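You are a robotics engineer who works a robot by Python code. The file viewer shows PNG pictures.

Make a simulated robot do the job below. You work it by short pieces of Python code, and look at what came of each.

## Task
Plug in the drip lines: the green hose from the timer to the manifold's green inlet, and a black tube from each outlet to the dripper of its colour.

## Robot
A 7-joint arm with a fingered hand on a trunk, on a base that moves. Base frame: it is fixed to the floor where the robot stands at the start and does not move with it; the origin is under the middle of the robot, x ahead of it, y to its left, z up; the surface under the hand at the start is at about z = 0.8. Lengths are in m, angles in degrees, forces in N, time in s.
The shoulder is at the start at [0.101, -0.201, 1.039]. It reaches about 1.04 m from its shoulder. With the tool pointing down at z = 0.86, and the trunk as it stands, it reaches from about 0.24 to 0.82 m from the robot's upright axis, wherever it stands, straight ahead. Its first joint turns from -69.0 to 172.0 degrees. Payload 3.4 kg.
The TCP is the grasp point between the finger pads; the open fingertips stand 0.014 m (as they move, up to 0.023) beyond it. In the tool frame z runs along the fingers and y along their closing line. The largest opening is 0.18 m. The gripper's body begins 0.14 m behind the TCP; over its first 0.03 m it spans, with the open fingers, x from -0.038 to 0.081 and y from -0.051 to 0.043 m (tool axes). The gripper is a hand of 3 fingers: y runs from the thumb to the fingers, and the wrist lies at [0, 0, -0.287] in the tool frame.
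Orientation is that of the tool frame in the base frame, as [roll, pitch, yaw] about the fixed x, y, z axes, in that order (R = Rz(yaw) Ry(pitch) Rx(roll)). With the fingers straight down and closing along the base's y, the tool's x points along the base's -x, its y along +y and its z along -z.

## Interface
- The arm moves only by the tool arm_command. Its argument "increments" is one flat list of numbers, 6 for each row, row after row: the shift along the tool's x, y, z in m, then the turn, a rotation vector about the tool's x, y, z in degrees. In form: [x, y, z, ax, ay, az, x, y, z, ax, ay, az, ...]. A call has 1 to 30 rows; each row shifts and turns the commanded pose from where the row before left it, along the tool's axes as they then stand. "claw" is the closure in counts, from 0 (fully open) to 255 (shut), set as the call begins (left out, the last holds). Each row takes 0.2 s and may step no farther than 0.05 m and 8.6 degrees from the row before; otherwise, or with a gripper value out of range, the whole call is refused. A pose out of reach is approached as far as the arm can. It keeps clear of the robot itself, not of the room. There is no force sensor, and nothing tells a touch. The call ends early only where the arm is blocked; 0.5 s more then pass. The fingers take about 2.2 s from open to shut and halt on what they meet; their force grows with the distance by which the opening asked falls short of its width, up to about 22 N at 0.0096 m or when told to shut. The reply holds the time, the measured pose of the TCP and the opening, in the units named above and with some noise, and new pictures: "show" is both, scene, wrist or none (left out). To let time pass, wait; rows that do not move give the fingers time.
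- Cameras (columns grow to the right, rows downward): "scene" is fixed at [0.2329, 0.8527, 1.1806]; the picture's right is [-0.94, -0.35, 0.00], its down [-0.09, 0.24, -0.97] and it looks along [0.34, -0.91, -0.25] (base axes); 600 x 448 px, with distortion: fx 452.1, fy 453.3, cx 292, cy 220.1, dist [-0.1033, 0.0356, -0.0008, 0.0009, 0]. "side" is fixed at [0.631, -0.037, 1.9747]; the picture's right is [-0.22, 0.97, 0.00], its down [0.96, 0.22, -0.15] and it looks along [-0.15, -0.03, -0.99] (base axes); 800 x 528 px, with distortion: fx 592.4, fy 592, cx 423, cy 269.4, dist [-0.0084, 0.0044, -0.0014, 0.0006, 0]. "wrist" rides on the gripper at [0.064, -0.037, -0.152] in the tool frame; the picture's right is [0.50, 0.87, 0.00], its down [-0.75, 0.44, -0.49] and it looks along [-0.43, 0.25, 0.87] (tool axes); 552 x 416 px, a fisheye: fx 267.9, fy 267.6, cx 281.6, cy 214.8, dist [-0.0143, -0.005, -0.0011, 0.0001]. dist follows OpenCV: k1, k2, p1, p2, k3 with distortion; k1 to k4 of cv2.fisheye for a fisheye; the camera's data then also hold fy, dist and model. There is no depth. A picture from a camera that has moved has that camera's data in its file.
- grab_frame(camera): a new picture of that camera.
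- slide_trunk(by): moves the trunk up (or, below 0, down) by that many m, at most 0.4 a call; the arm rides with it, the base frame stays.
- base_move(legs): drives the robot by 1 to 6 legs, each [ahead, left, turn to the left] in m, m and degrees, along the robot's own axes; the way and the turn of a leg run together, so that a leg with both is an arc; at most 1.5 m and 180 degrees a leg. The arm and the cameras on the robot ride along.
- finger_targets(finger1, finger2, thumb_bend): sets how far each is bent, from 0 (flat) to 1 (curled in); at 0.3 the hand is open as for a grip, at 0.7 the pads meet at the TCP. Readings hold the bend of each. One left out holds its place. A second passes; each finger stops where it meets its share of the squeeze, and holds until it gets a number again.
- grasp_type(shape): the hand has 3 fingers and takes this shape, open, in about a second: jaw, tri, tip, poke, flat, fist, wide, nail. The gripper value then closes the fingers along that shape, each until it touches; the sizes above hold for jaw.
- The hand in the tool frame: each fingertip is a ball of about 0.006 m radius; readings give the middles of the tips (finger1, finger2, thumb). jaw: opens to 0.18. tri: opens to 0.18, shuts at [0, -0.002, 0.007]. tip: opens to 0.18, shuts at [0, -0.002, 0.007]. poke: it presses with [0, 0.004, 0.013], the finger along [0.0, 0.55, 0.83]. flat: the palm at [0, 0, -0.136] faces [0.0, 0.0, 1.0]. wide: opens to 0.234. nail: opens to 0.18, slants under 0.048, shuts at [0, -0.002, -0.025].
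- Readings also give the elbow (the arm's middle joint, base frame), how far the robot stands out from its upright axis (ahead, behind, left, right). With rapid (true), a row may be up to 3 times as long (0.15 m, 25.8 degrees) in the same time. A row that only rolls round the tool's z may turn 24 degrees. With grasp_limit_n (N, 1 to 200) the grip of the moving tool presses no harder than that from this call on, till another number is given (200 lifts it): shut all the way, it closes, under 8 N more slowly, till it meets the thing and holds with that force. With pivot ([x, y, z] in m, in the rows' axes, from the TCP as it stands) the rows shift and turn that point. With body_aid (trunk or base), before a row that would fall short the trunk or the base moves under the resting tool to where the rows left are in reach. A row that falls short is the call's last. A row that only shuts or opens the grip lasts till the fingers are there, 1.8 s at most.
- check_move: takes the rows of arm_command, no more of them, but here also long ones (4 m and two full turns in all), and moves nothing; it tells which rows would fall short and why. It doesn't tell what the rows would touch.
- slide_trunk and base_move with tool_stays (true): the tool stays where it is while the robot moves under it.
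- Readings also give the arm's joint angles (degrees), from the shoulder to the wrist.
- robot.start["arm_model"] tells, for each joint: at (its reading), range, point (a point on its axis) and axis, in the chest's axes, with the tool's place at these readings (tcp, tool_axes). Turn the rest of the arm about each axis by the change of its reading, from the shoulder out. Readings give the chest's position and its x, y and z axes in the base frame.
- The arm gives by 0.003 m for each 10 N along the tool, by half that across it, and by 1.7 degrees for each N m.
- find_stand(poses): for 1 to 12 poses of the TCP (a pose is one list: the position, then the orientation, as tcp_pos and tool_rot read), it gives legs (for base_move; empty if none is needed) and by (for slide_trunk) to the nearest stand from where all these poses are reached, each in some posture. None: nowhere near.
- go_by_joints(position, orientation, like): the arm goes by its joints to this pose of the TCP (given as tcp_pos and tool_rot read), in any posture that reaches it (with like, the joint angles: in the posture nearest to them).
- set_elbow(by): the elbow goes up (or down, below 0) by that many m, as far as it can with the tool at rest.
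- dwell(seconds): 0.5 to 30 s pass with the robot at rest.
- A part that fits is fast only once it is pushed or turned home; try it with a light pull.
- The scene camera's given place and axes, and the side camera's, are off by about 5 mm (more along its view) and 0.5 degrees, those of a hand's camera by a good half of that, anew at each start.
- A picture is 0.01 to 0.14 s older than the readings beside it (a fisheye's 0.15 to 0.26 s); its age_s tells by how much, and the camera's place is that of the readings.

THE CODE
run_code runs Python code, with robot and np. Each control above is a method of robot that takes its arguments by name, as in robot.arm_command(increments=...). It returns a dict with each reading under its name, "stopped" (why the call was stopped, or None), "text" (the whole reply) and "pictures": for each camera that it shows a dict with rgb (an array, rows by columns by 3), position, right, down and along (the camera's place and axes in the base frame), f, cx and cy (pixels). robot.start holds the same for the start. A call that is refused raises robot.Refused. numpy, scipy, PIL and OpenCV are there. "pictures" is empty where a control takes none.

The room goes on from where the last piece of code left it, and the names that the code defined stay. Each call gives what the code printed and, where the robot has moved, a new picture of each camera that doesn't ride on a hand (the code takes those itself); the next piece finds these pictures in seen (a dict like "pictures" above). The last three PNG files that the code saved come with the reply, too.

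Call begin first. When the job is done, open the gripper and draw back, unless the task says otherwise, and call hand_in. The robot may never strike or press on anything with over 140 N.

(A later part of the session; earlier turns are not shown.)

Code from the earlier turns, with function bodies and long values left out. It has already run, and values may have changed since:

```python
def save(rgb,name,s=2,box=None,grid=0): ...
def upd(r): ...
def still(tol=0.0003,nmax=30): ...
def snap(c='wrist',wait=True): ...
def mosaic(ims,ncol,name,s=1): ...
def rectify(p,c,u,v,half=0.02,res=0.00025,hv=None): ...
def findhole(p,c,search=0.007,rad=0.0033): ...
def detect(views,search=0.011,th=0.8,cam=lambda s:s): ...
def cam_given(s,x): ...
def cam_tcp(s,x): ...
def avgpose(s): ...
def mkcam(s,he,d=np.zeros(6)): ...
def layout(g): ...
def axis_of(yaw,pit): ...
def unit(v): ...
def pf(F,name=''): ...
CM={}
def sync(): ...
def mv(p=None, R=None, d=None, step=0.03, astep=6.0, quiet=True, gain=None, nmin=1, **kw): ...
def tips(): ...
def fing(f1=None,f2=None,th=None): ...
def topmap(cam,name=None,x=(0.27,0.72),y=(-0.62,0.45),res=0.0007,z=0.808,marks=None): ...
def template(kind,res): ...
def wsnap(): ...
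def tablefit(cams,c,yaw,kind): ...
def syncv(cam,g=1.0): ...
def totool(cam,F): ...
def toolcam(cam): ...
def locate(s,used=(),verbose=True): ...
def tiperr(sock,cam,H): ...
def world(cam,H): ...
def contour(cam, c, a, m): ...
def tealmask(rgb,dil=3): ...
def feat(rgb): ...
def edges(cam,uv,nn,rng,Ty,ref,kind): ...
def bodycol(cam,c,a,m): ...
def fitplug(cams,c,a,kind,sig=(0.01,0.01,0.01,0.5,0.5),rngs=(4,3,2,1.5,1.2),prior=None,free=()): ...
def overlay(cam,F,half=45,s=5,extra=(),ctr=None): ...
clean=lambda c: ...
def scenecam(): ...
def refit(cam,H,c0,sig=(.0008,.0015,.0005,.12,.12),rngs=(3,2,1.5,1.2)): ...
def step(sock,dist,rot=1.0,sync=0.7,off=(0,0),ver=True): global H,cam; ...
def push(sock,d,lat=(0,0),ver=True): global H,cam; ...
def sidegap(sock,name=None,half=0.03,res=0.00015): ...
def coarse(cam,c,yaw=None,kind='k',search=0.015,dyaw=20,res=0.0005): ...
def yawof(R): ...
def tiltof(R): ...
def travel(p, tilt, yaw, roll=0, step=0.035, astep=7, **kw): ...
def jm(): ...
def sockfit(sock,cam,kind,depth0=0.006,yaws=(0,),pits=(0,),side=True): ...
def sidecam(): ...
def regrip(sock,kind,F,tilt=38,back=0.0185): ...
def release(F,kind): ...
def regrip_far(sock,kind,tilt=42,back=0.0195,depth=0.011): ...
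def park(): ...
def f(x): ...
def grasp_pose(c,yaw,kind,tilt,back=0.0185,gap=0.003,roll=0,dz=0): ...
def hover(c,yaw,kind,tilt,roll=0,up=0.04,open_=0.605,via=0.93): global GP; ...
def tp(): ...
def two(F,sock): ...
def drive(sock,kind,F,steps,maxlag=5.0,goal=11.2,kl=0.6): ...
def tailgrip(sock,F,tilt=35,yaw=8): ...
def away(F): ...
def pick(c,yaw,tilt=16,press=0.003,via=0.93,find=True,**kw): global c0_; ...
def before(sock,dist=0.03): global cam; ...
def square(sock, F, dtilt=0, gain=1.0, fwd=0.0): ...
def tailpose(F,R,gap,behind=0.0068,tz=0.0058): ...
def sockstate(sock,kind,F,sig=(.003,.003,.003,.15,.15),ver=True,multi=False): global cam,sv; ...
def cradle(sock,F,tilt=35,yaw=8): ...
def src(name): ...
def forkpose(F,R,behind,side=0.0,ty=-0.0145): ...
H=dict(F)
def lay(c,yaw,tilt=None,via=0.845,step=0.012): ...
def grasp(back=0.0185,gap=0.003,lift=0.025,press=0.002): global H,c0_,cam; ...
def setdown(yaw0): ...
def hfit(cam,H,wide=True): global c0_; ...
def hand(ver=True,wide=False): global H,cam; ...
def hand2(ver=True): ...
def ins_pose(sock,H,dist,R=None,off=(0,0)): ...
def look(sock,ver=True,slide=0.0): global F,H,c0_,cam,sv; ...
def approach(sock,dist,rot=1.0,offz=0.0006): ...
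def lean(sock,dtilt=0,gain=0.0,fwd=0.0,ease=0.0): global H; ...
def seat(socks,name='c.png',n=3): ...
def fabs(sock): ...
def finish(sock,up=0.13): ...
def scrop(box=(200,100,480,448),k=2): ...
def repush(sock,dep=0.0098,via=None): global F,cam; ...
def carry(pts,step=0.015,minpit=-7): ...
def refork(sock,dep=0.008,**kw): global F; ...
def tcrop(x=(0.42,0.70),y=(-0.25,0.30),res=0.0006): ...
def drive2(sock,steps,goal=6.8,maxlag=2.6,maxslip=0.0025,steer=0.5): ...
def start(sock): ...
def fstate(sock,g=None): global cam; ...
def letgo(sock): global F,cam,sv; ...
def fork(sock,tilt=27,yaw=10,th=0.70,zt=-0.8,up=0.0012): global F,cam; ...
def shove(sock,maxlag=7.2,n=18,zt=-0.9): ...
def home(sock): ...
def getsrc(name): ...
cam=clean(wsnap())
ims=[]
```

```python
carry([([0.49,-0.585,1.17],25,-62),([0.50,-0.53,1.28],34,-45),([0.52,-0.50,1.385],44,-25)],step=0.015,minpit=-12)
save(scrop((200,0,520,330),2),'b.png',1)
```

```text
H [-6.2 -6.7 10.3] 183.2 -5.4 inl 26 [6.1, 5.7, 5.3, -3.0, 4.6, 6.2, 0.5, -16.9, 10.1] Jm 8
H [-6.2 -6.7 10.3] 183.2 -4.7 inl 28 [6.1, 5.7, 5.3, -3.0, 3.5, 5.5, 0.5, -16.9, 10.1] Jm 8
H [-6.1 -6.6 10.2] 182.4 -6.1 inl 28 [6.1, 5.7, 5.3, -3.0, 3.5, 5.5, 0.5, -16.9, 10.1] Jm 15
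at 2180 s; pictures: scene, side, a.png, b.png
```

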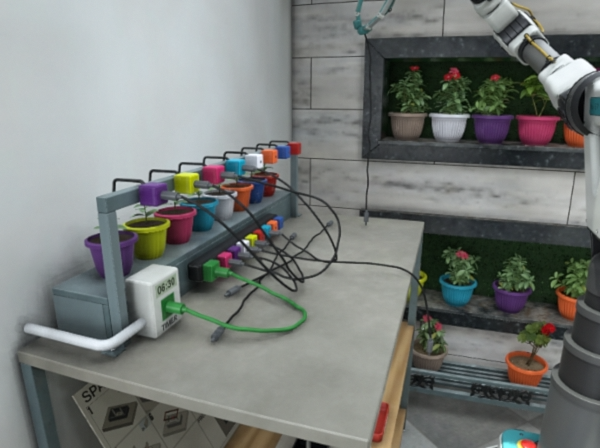

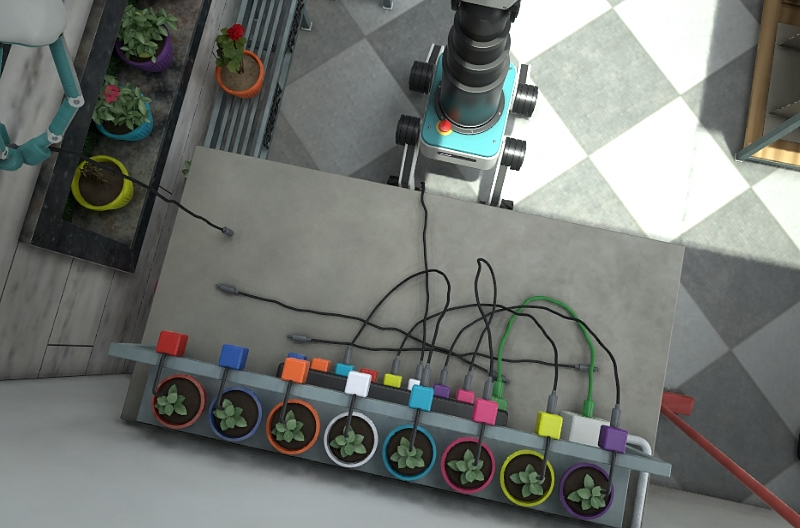

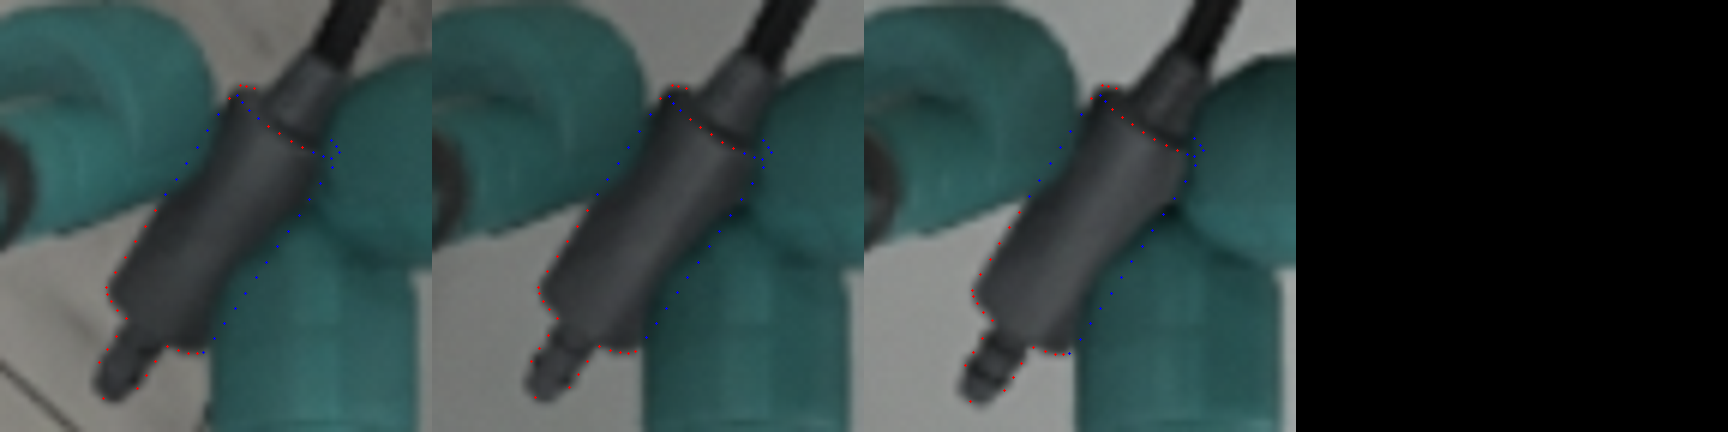

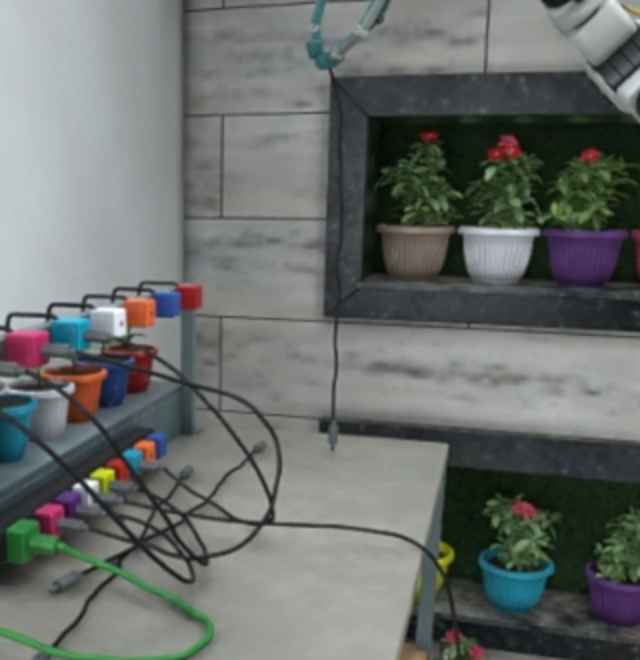

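```python
carry([([0.55,-0.52,1.40],44,10),([0.56,-0.45,1.365],42,25),([0.56,-0.32,1.30],36,48),([0.56,-0.19,1.20],28,62),([0.56,-0.13,1.09],20,62)],step=0.015,minpit=-12)
topmap(sidecam(),'b.png')
```

```text
H [-6.  -6.6 10.2] 182.8 -7.0 inl 29 [6.1, 5.7, 5.3, -3.1, 2.7, 6.4, 0.5, -16.9, 10.1] Jm 23
H [-6.1 -6.6 10.3] 182.9 -7.0 inl 28 [6.1, 5.7, 5.3, -3.1, 2.7, 6.4, 0.5, -16.9, 10.1] Jm 27
H [-6.2 -6.6 10.5] 182.7 -6.3 inl 27 [6.1, 5.7, 5.3, -3.1, 2.7, 6.4, 0.5, -16.9, 10.1] Jm 30
H [-6.1 -6.4 10.4] 183.0 -7.4 inl 24 [6.1, 5.7, 5.3, -3.1, 2.7, 6.4, 0.5, -16.9, 10.1] Jm 35
H [-6.2 -6.8 10.4] 182.9 -7.8 inl 25 [6.1, 5.7, 5.3, -3.1, 2.7, 6.4, 0.5, -16.9, 10.1] Jm 41
at 2202 s; pictures: scene, side, a.png, b.png
```

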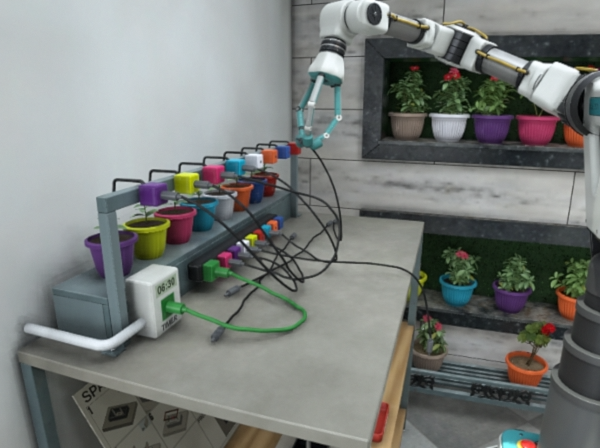

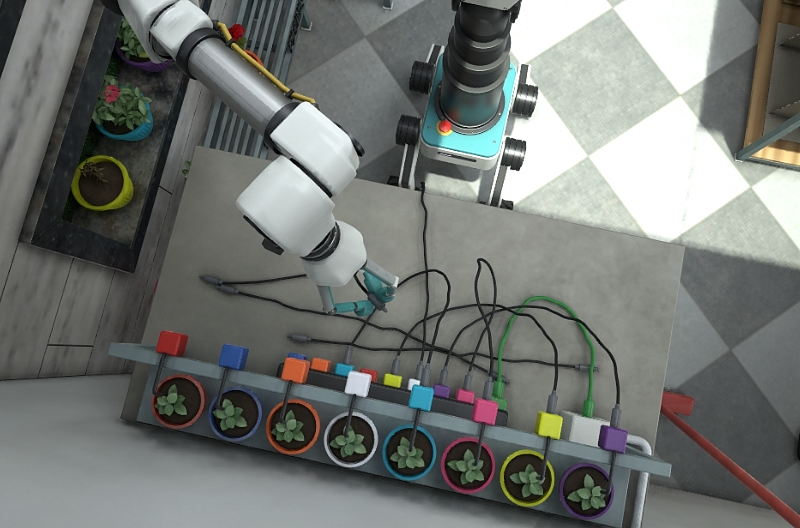

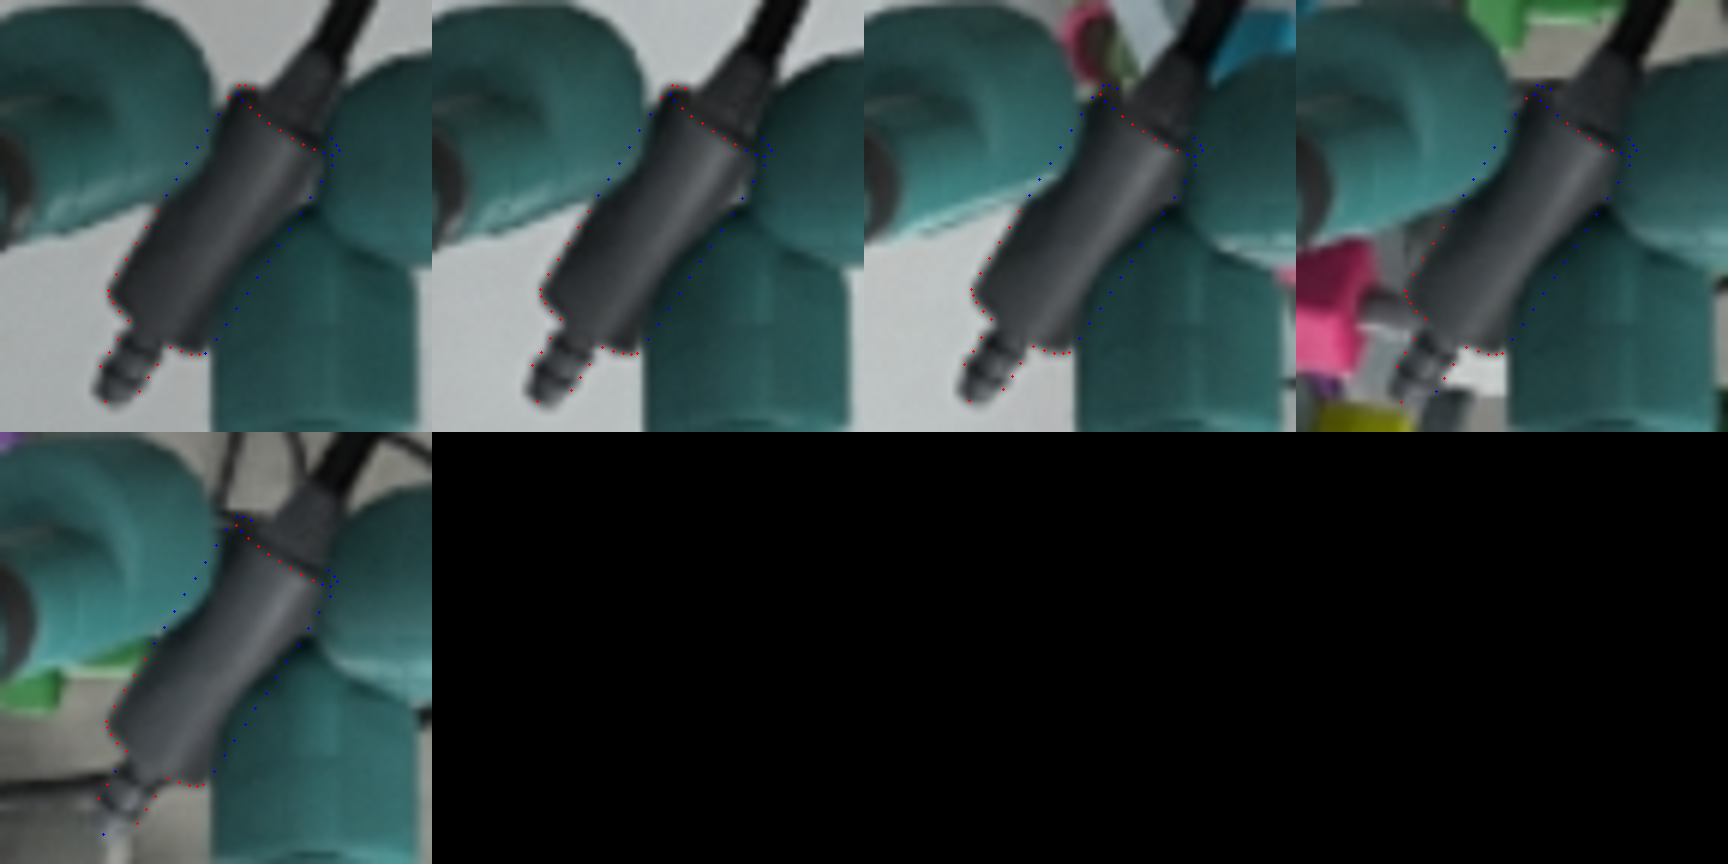

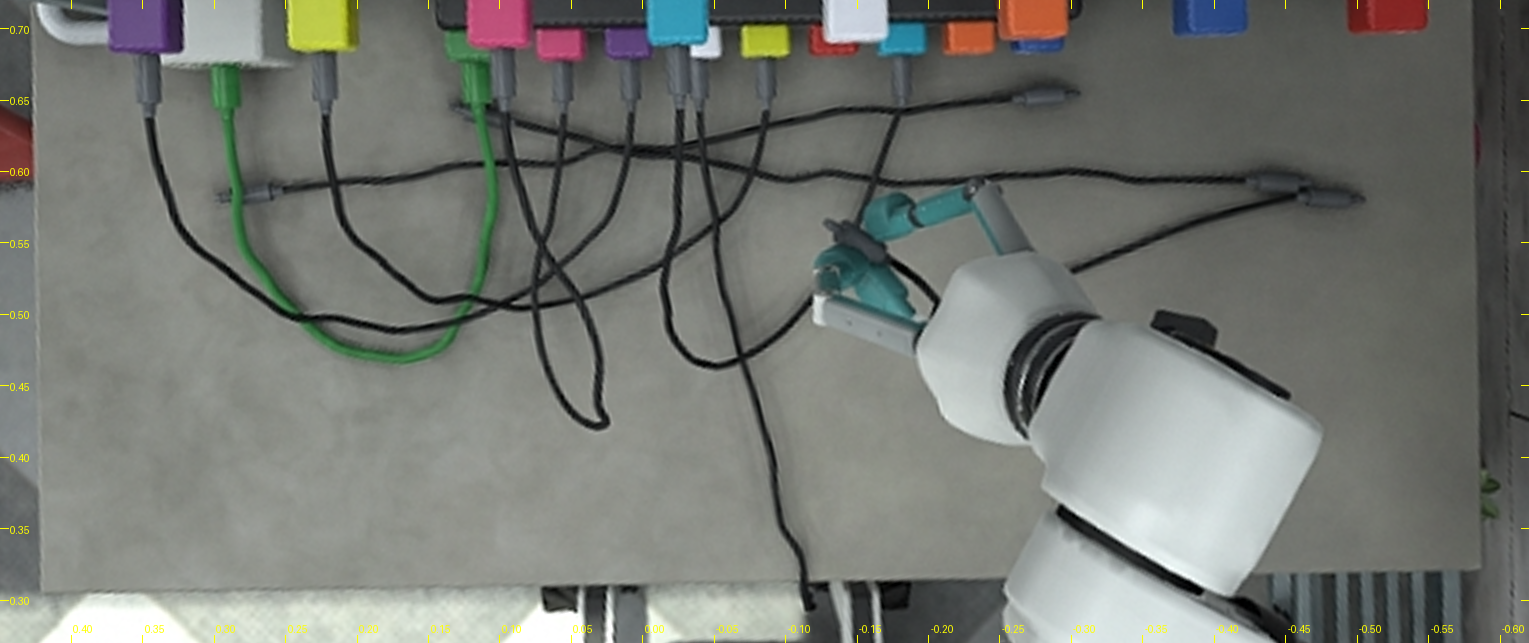

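```python
carry([([0.565,-0.115,0.98],16,58),([0.568,-0.105,0.90],14,52),([0.568,-0.105,0.84],14,48)],step=0.012,minpit=-14)
topmap(sidecam(),'b.png'); save(wsnap()['rgb'],'c.png',1.4)
```

```text
H [-6.1 -6.9 10.4] 183.3 -6.7 inl 24 [6.1, 5.7, 5.3, -3.1, 2.7, 6.4, 0.5, -16.9, 10.1] Jm 40
H [-6.1 -6.7 10.1] 183.5 -7.5 inl 25 [6.1, 5.7, 5.3, -3.1, 2.7, 6.4, 0.5, -16.9, 10.1] Jm 37
H [-5.9 -7.1 10.4] 182.3 -5.5 inl 24 [6.1, 5.7, 5.3, -3.1, 2.7, 6.4, 0.5, -16.9, 10.1] Jm 33
at 2213 s; pictures: scene, side, a.png, b.png, c.png
```

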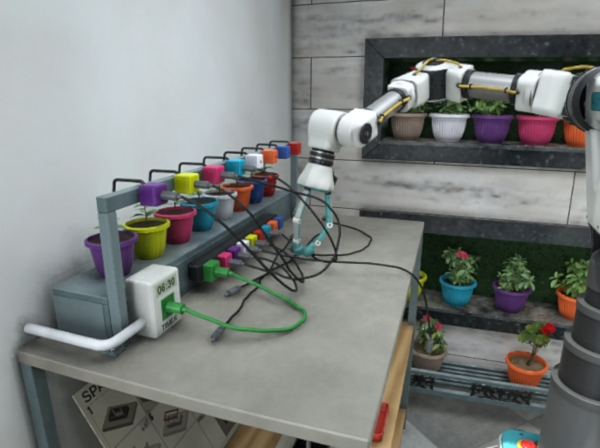

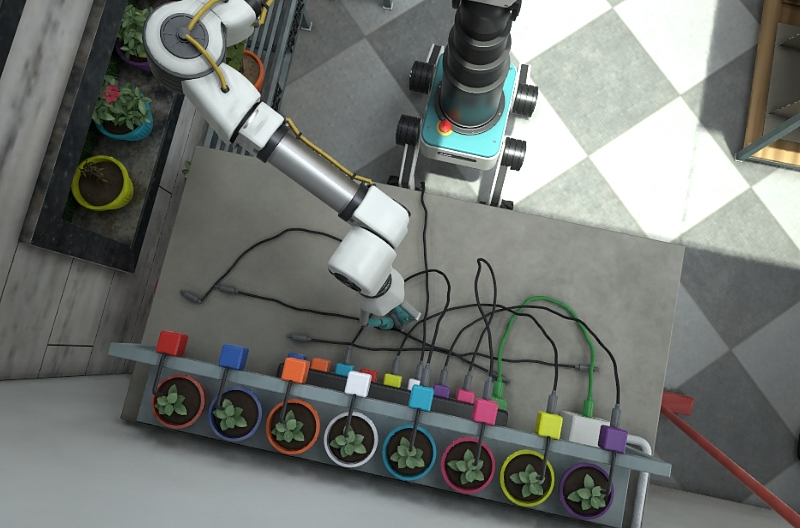

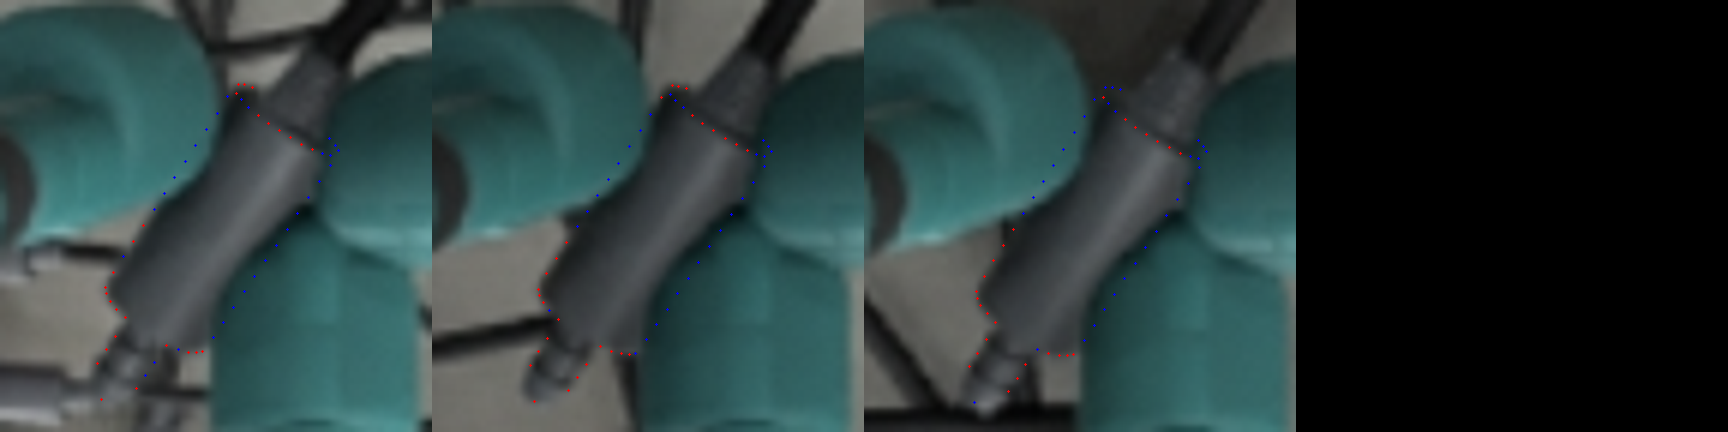

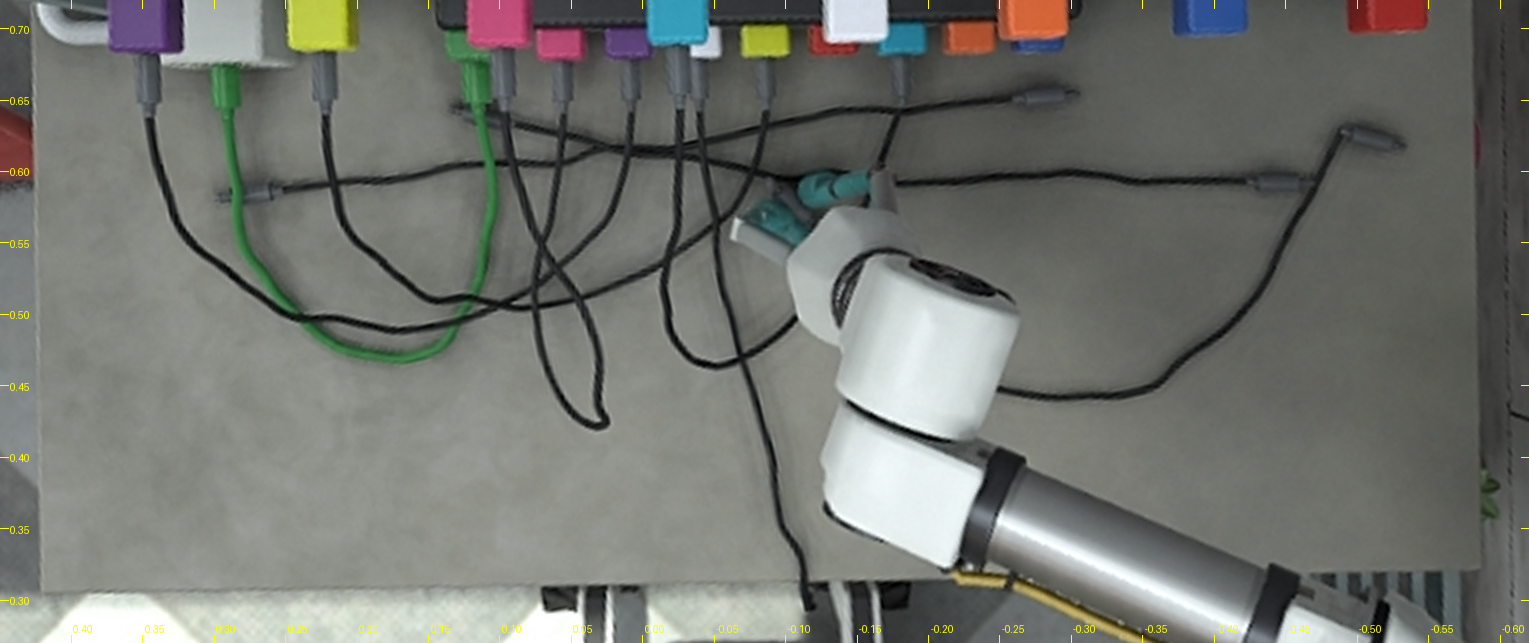

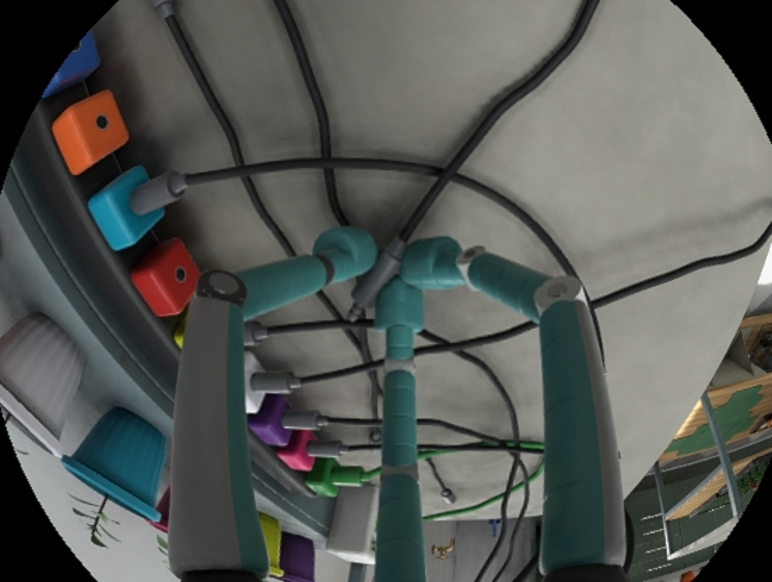

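```python
ims=[]
mv([0.565,-0.107,0.827],step=0.004,gain=0); ims.append(hand())
for z in (0.823,0.821,0.8195,0.818,0.8168):
    mv([0.565,-0.107,z],step=0.001,gain=0); ims.append(hand()); print('  z',z,'lag',((cam['tp2']-CM['p'])*1000).round(1))
    if H['pit']>2.5: break
mosaic(ims,3,'a.png')
```

```text
H [-6.  -7.1 10.3] 183.4 -4.3 inl 21 [6.1, 5.7, 5.3, -3.1, 2.7, 6.4, 0.5, -16.9, 10.1] Jm 32
H [-5.9 -7.1 10.4] 183.2 -2.4 inl 22 [6.1, 5.7, 5.3, -3.1, 2.7, 6.4, 0.5, -16.9, 10.1] Jm 32
  z 0.823 lag [ 0.8 -0.5  0.5]
H [-5.8 -7.1 10.4] 182.7 -1.4 inl 23 [6.1, 5.7, 5.3, -3.1, 2.7, 6.4, 0.5, -16.9, 10.1] Jm 32
  z 0.821 lag [ 0.2  0.7 -0.4]
H [-5.6 -7.1 10.6] 182.7 1.9 inl 18 [6.1, 5.7, 5.3, -3.1, 2.7, 6.4, 0.5, -16.9, 10.1] Jm 32
  z 0.8195 lag [ 0.4 -0.  -0.9]
H [-5.6 -7.2 10.6] 182.9 2.5 inl 23 [6.1, 5.7, 5.3, -3.1, 2.7, 6.4, 0.5, -16.9, 10.1] Jm 32
  z 0.818 lag [-0.5 -0.7 -0.1]
H [-5.9 -7.  10.5] 182.3 8.6 inl 16 [5.5, 2.8, 5.8, -4.1, 3.3, 7.7, 0.2, -18.3, 10.5] Jm 32
  z 0.8168 lag [-0.9  0.5  0.5]
at 2224 s; pictures: scene, side, a.png
```

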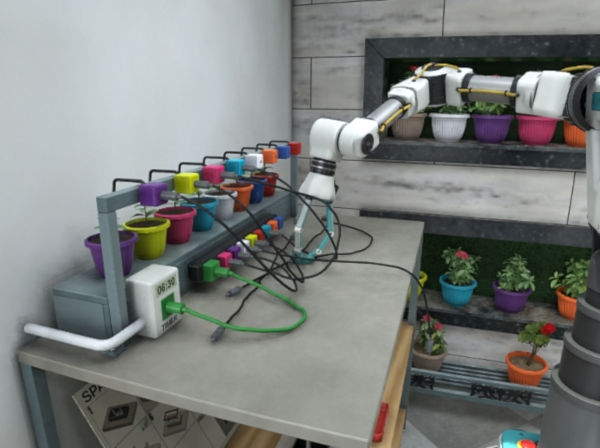

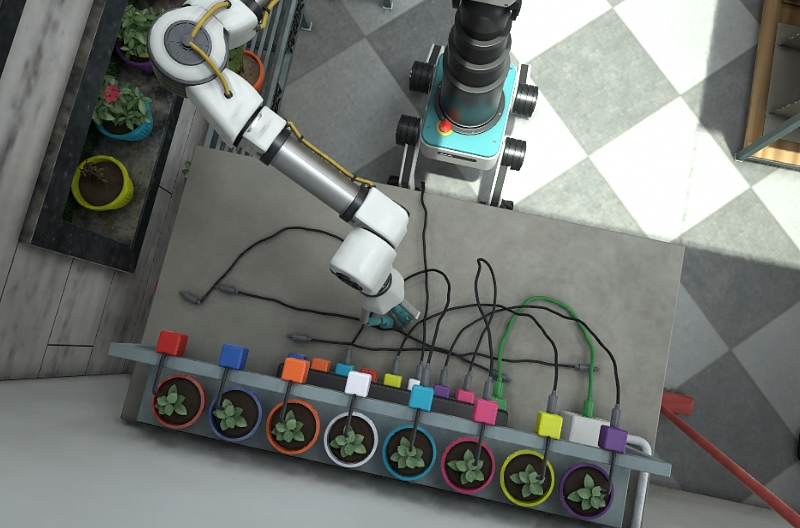

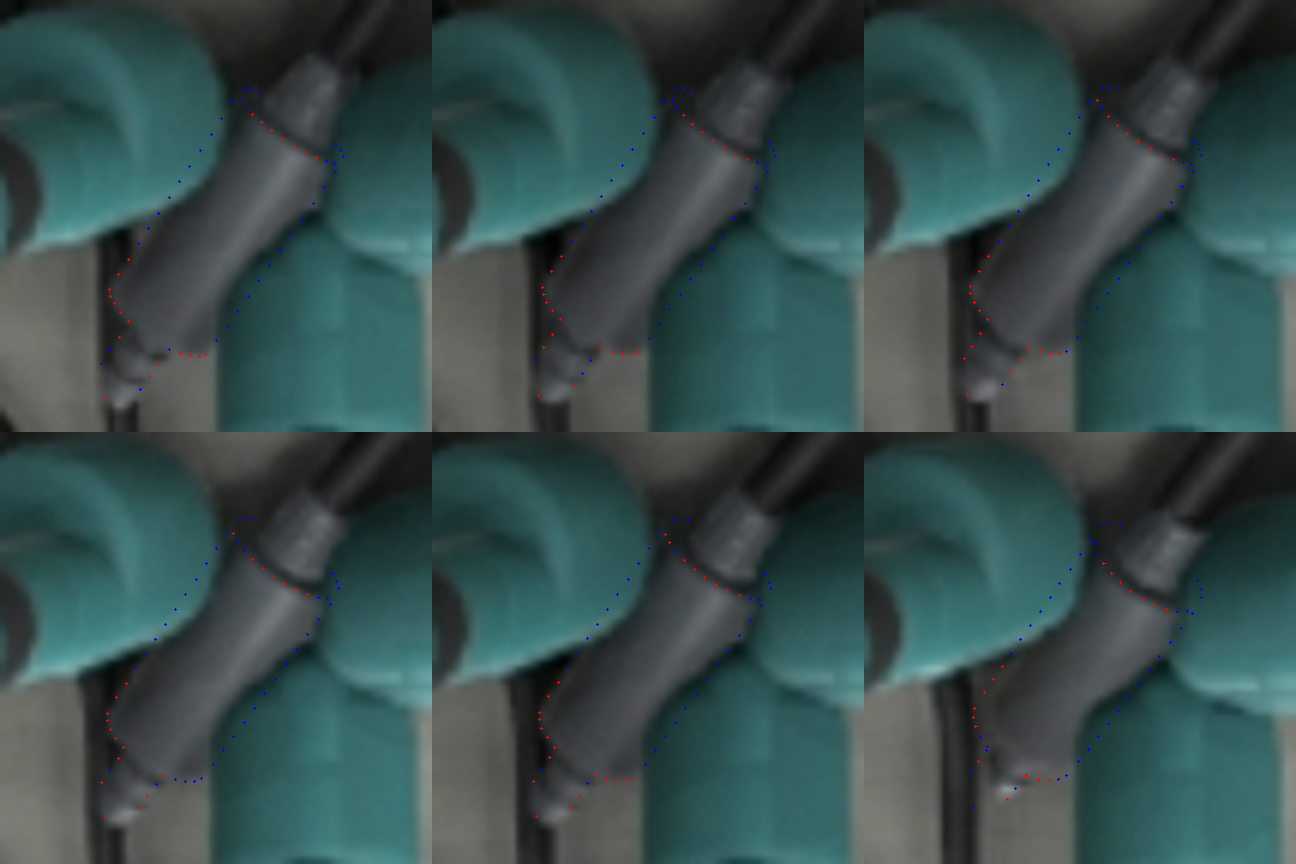

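```python
ims=[]
mv(d=[0,0,0.004],step=0.001,gain=0); ims.append(hand(wide=True))
mv(d=[0,0,0.012],step=0.003,gain=0); ims.append(hand(wide=True))
mosaic(ims,3,'a.png',1.3)
```

```text
H [-5.2 -8.2 10.9] 184.4 15.7 inl 16 [1.7, 4.2, 6.0, -7.3, 3.8, 6.9, 0.2, -18.3, 10.5] Jm 32
H [-5.4 -8.3 10.9] 185.1 14.5 inl 17 [1.7, 4.2, 6.0, -7.6, 4.4, 7.2, 0.2, -18.3, 10.5] Jm 33
at 2229 s; pictures: scene, side, a.png
```

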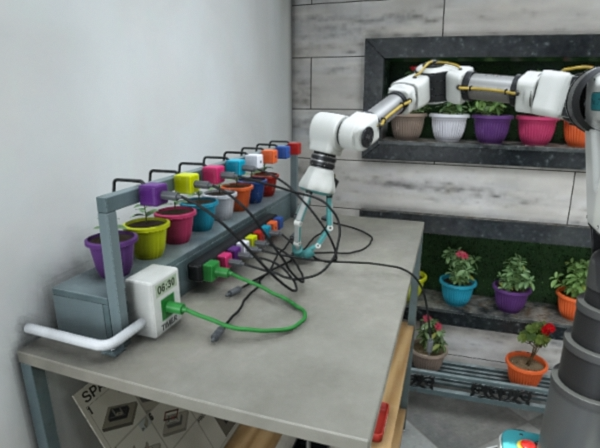

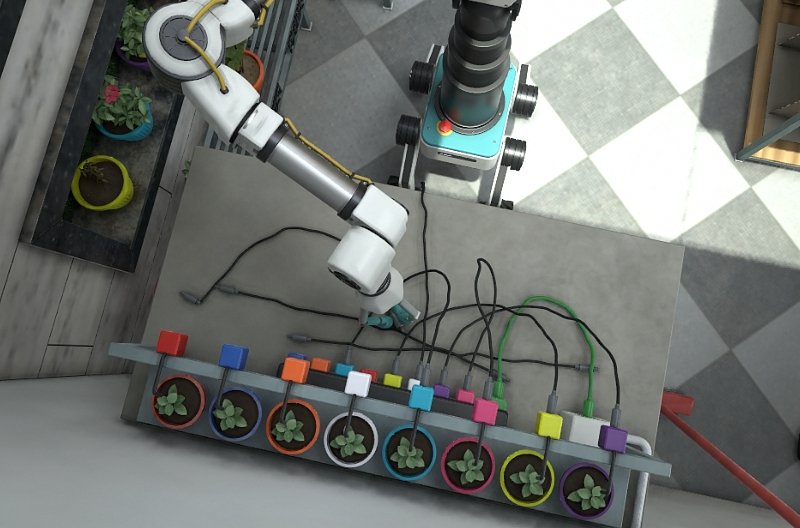

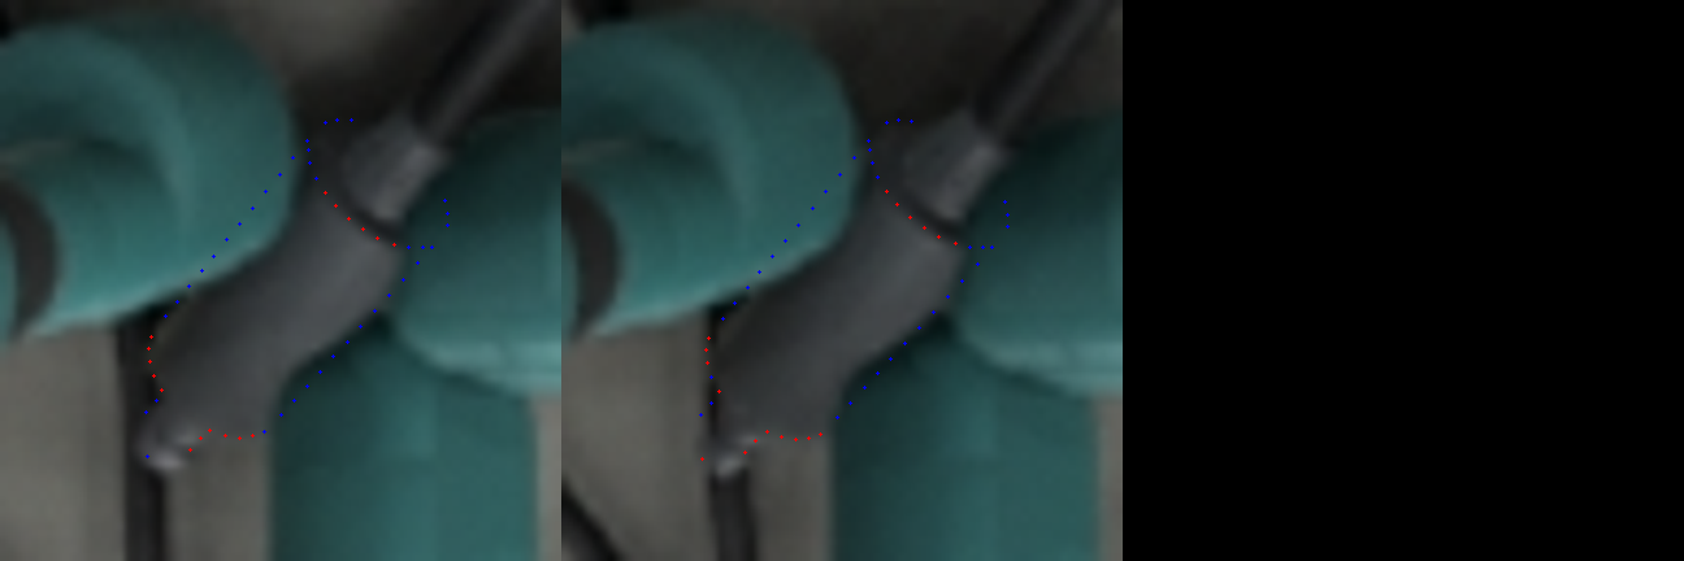

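```python
carry([([0.58,-0.115,0.865],14,35),([0.60,-0.122,0.868],14,18),([0.612,-0.123,0.862],14,5)],step=0.006,minpit=-14)
topmap(sidecam(),'b.png')
```

```text
H [-5.6 -7.5 11.1] 184.3 14.0 inl 20 [1.7, 4.2, 6.0, -7.6, 4.4, 7.2, 0.2, -18.3, 10.5] Jm 34
H [-5.6 -7.3 11.2] 185.0 14.3 inl 19 [1.7, 4.2, 6.0, -7.6, 4.4, 7.2, 0.2, -18.3, 10.5] Jm 33
H [-5.5 -7.2 11.1] 184.2 14.1 inl 20 [1.7, 4.2, 6.0, -7.6, 4.4, 7.2, 0.2, -18.3, 10.5] Jm 33
at 2236 s; pictures: scene, side, a.png, b.png
```

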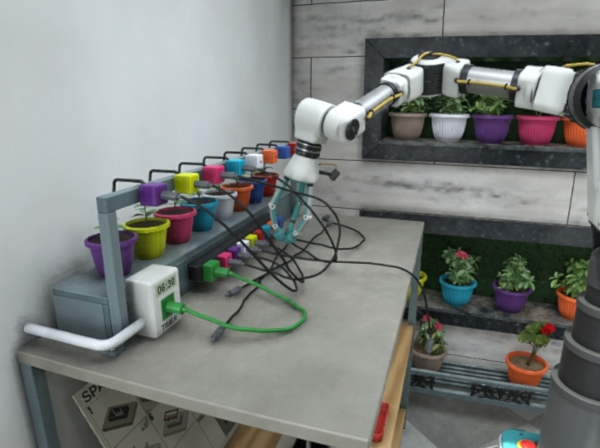

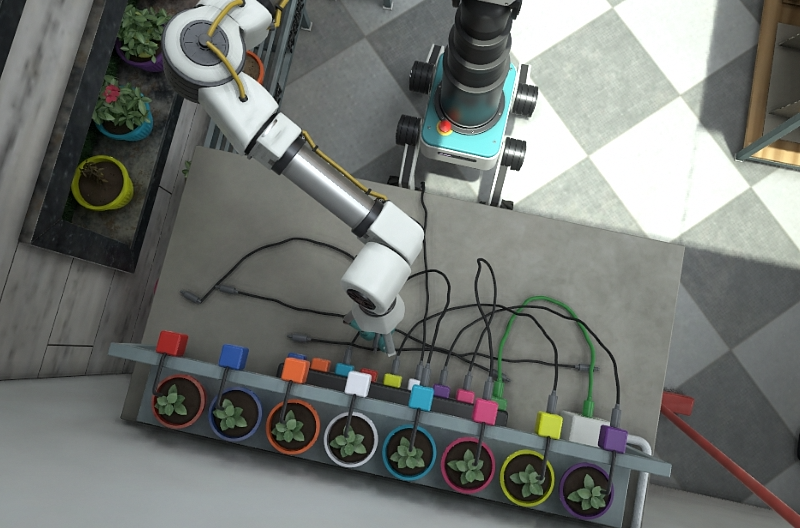

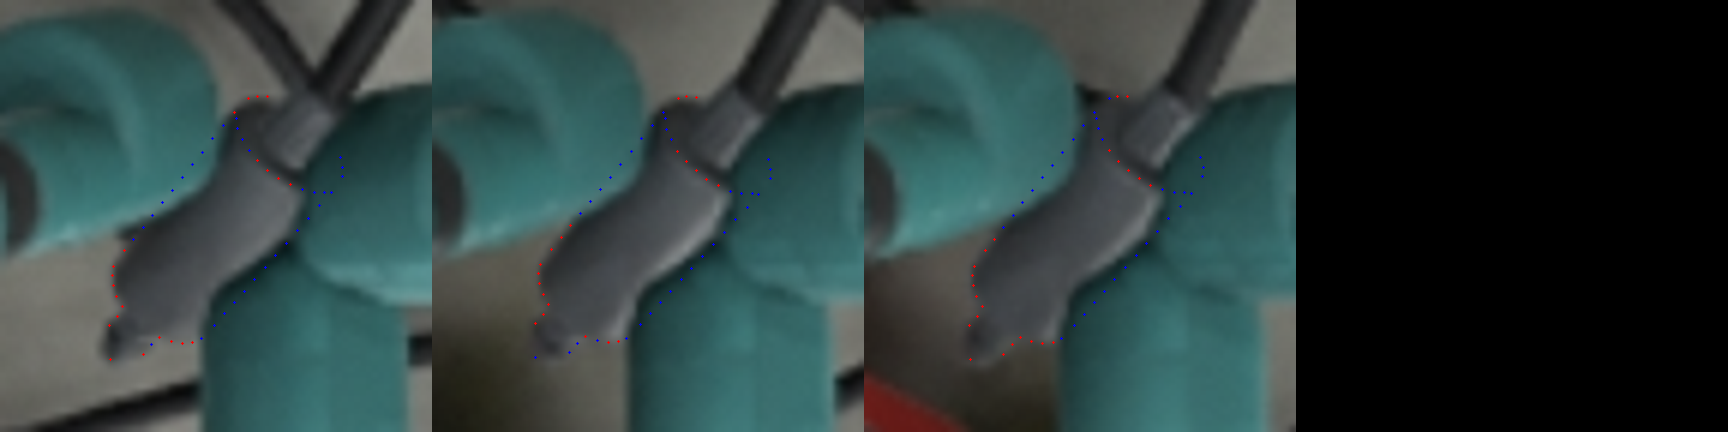

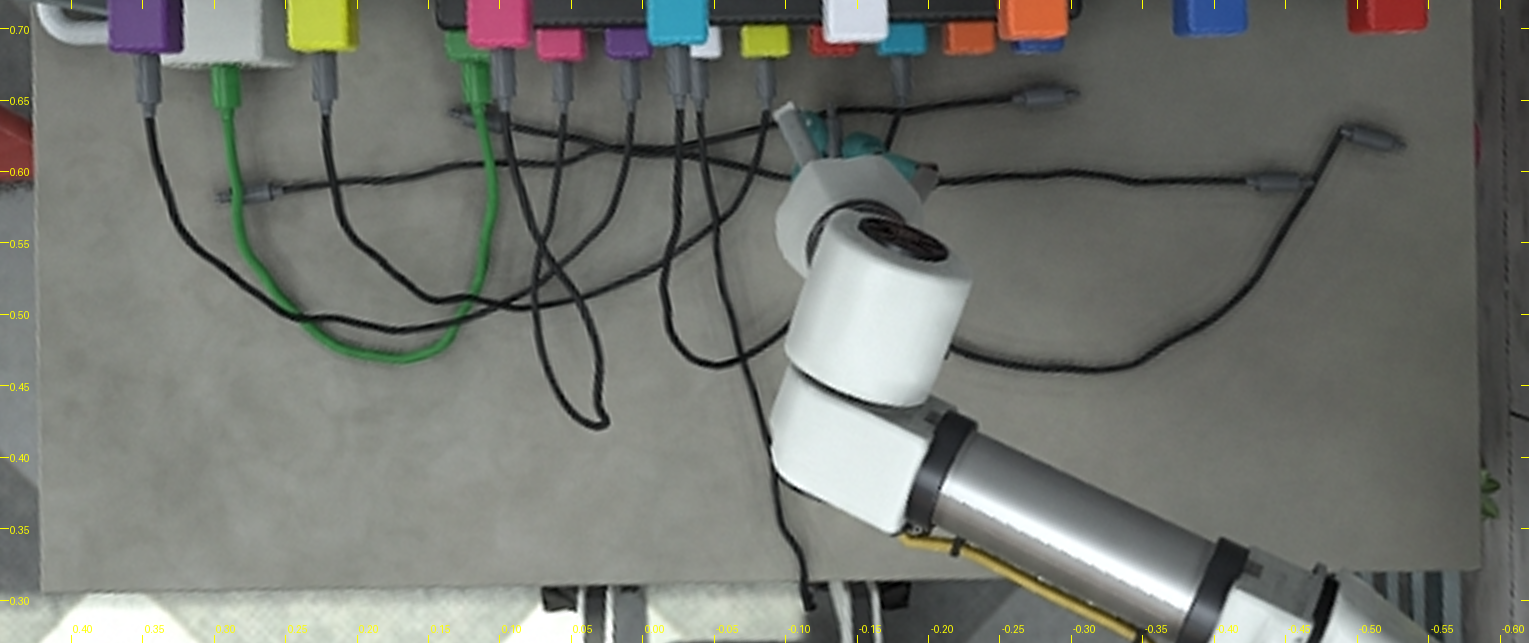

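```python
MINT=7
before('m_red'); start('m_red')
```

```text
H [-5.7 -7.4 11.2] 183.9 13.2 inl 17 [1.7, 4.2, 6.0, -7.6, 4.4, 7.2, 0.2, -18.3, 10.5] Jm 33
H [-5.7 -7.3 11.4] 183.9 14.0 inl 20 [1.7, 4.2, 6.0, -7.6, 4.4, 7.2, 0.2, -18.3, 10.5] Jm 33
before (array([-29.8092,  -1.1074,  -1.9784]), array([ 0.127 , -0.8469])) 3
H [-5.9 -7.7 11.3] 184.3 12.7 inl 18 tip [-11.9  -0.1   0.9] ang [-0.8  1.1] lag [-0.   0.7 -0.3] n 2 tilt 14
H [-6.  -7.5 11.5] 183.8 12.4 inl 18 tip [-4.4 -0.2  0.8] ang [0.  0.8] lag [ 0.5 -0.5  0.2] n 2 tilt 13
H [-5.9 -7.6 11.6] 183.9 12.4 inl 21 tip [-3.5  0.7  0.8] ang [-0.   0.8] lag [-0.5  0.7  0.4] n 2 tilt 13
corr [ 1.4 -0.4 -0.1]
H [-6.3 -7.4 11.5] 183.8 8.2 inl 17 tip [ 0.9 -0.5  2.6] ang [0. 5.] lag [-0.3 -0.7 -0.1] n 2 tilt 13
H [-6.1 -7.6 11.7] 184.4 8.1 inl 19 tip [ 1.8 -0.9  2.3] ang [-0.7  5.1] lag [-1.2 -0.6 -0.2] n 2 tilt 13
H [-5.7 -7.7 11.9] 183.8 7.3 inl 19 tip [ 3.2 -0.8  2.1] ang [-0.   5.7] lag [-1.5 -0.7 -0.3] n 2 tilt 13
H [-5.6 -7.5 11.9] 183.8 8.7 inl 23 tip [ 4.2 -0.7  2.3] ang [-0.1  4.4] lag [-2.4 -0.6 -0.3] n 2 tilt 13
H [-5.2 -7.2 11.9] 185.6 8.5 inl 16 tip [ 5.5 -1.5  2.3] ang [-1.9  4.5] lag [-2.2 -0.7 -0.6] n 2 tilt 13
H [-4.8 -7.3 12.5] 182.0 7.9 inl 14 tip [ 6.4 -0.1  2.3] ang [1.7 5. ] lag [-2.4 -0.5 -0.6] n 2 tilt 13
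H [-4.2 -6.8 12.5] 184.8 9.3 inl 13 tip [ 6.5 -0.7  2. ] ang [-1.   3.6] lag [-3.3 -0.5 -0.5] n 2 tilt 13
at 2254 s; pictures: scene, side, a.png
```

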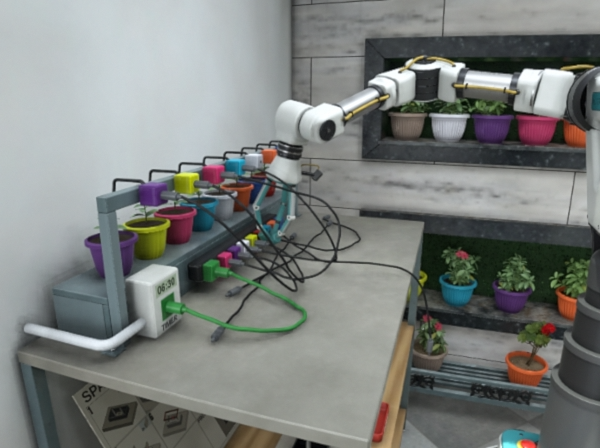

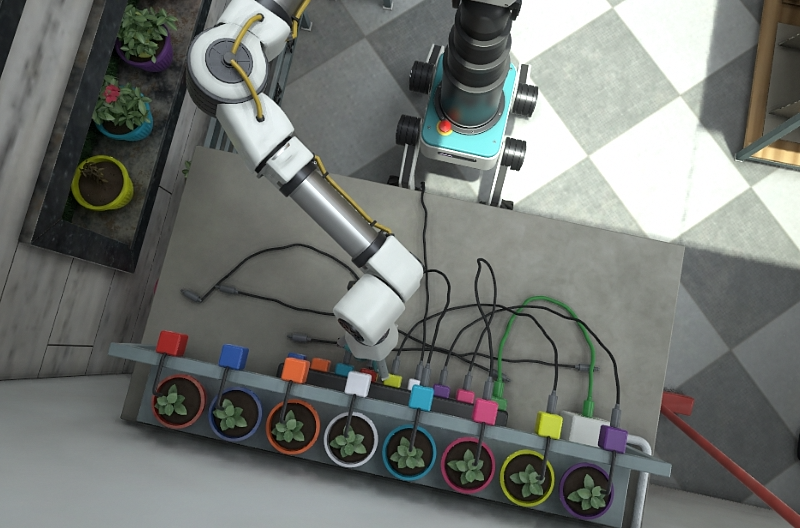

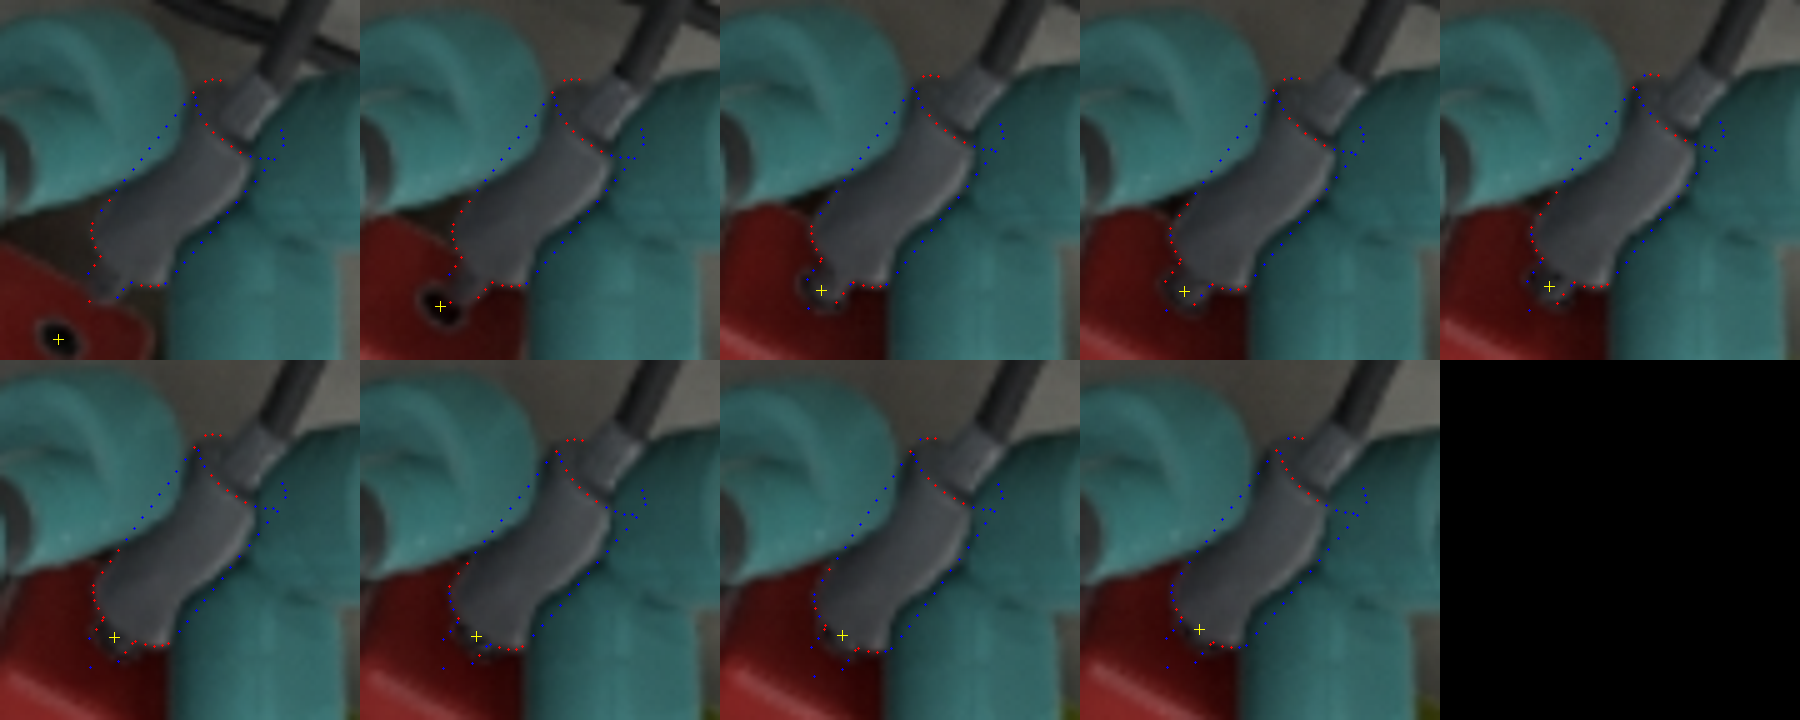

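```python
home('m_red')
```

```text
tip [7.2 0.  1.1] ang [1.1 4.1] inl 30 lag [-0.3 -0.1  0.3] n 2 fing [[-40, 18, -6], [-25, 13, 2], [-23, -15, 0]]
fork middle [-41.2   2.2  -4. ] half 5.2 lag [ 0.1 -0.9 -0.8]
fork middle [-40.5  -1.2  -1.7] half 4.8 lag [-0.2  0.6 -1.4]
fork [-41.3  -1.6  -1.6] half 4.4 front -41.5 thumb -41.1 lag [-1.1 -0.3 -2. ] n 2
fork [-40.   -1.2  -1.6] half 4.4 front -40.2 thumb -39.8 lag [-1.8 -0.4 -2. ] n 2
fork [-39.1  -0.4  -1.4] half 4.1 front -40.1 thumb -38.1 lag [-2.9 -0.3 -2. ] n 2
fork [-38.5   3.5  -1.3] half 4.7 front -38.0 thumb -39.0 lag [-3.3 -1.2 -2.8] n 2
fork [-37.6  -0.3  -3. ] half 5.1 front -39.7 thumb -35.6 lag [-4.9  0.2 -2.4] n 2
fork [-36.7   0.9  -2. ] half 4.7 front -37.5 thumb -36.0 lag [-5.6 -1.7 -3.1] n 2
fork [-36.2   1.2  -2.7] half 4.7 front -36.9 thumb -35.5 lag [-6.5 -1.  -3.7] n 2
fork [-36.7   1.5  -2.2] half 4.5 front -37.1 thumb -36.2 lag [-8.2 -0.5 -3.5] n 2
fork [-34.5   1.6  -3. ] half 4.5 front -34.9 thumb -34.0 lag [-6.  -0.1 -3.3] n 2
fork [-32.8   1.4  -2.7] half 4.5 front -33.2 thumb -32.4 lag [-5.8  0.2 -3. ] n 2
fork [-32.2   0.9  -3. ] half 4.5 front -32.7 thumb -31.8 lag [-6.7  0.2 -3.3] n 2
at 2288 s; pictures: scene, side, c.png, b.png, a.png
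```

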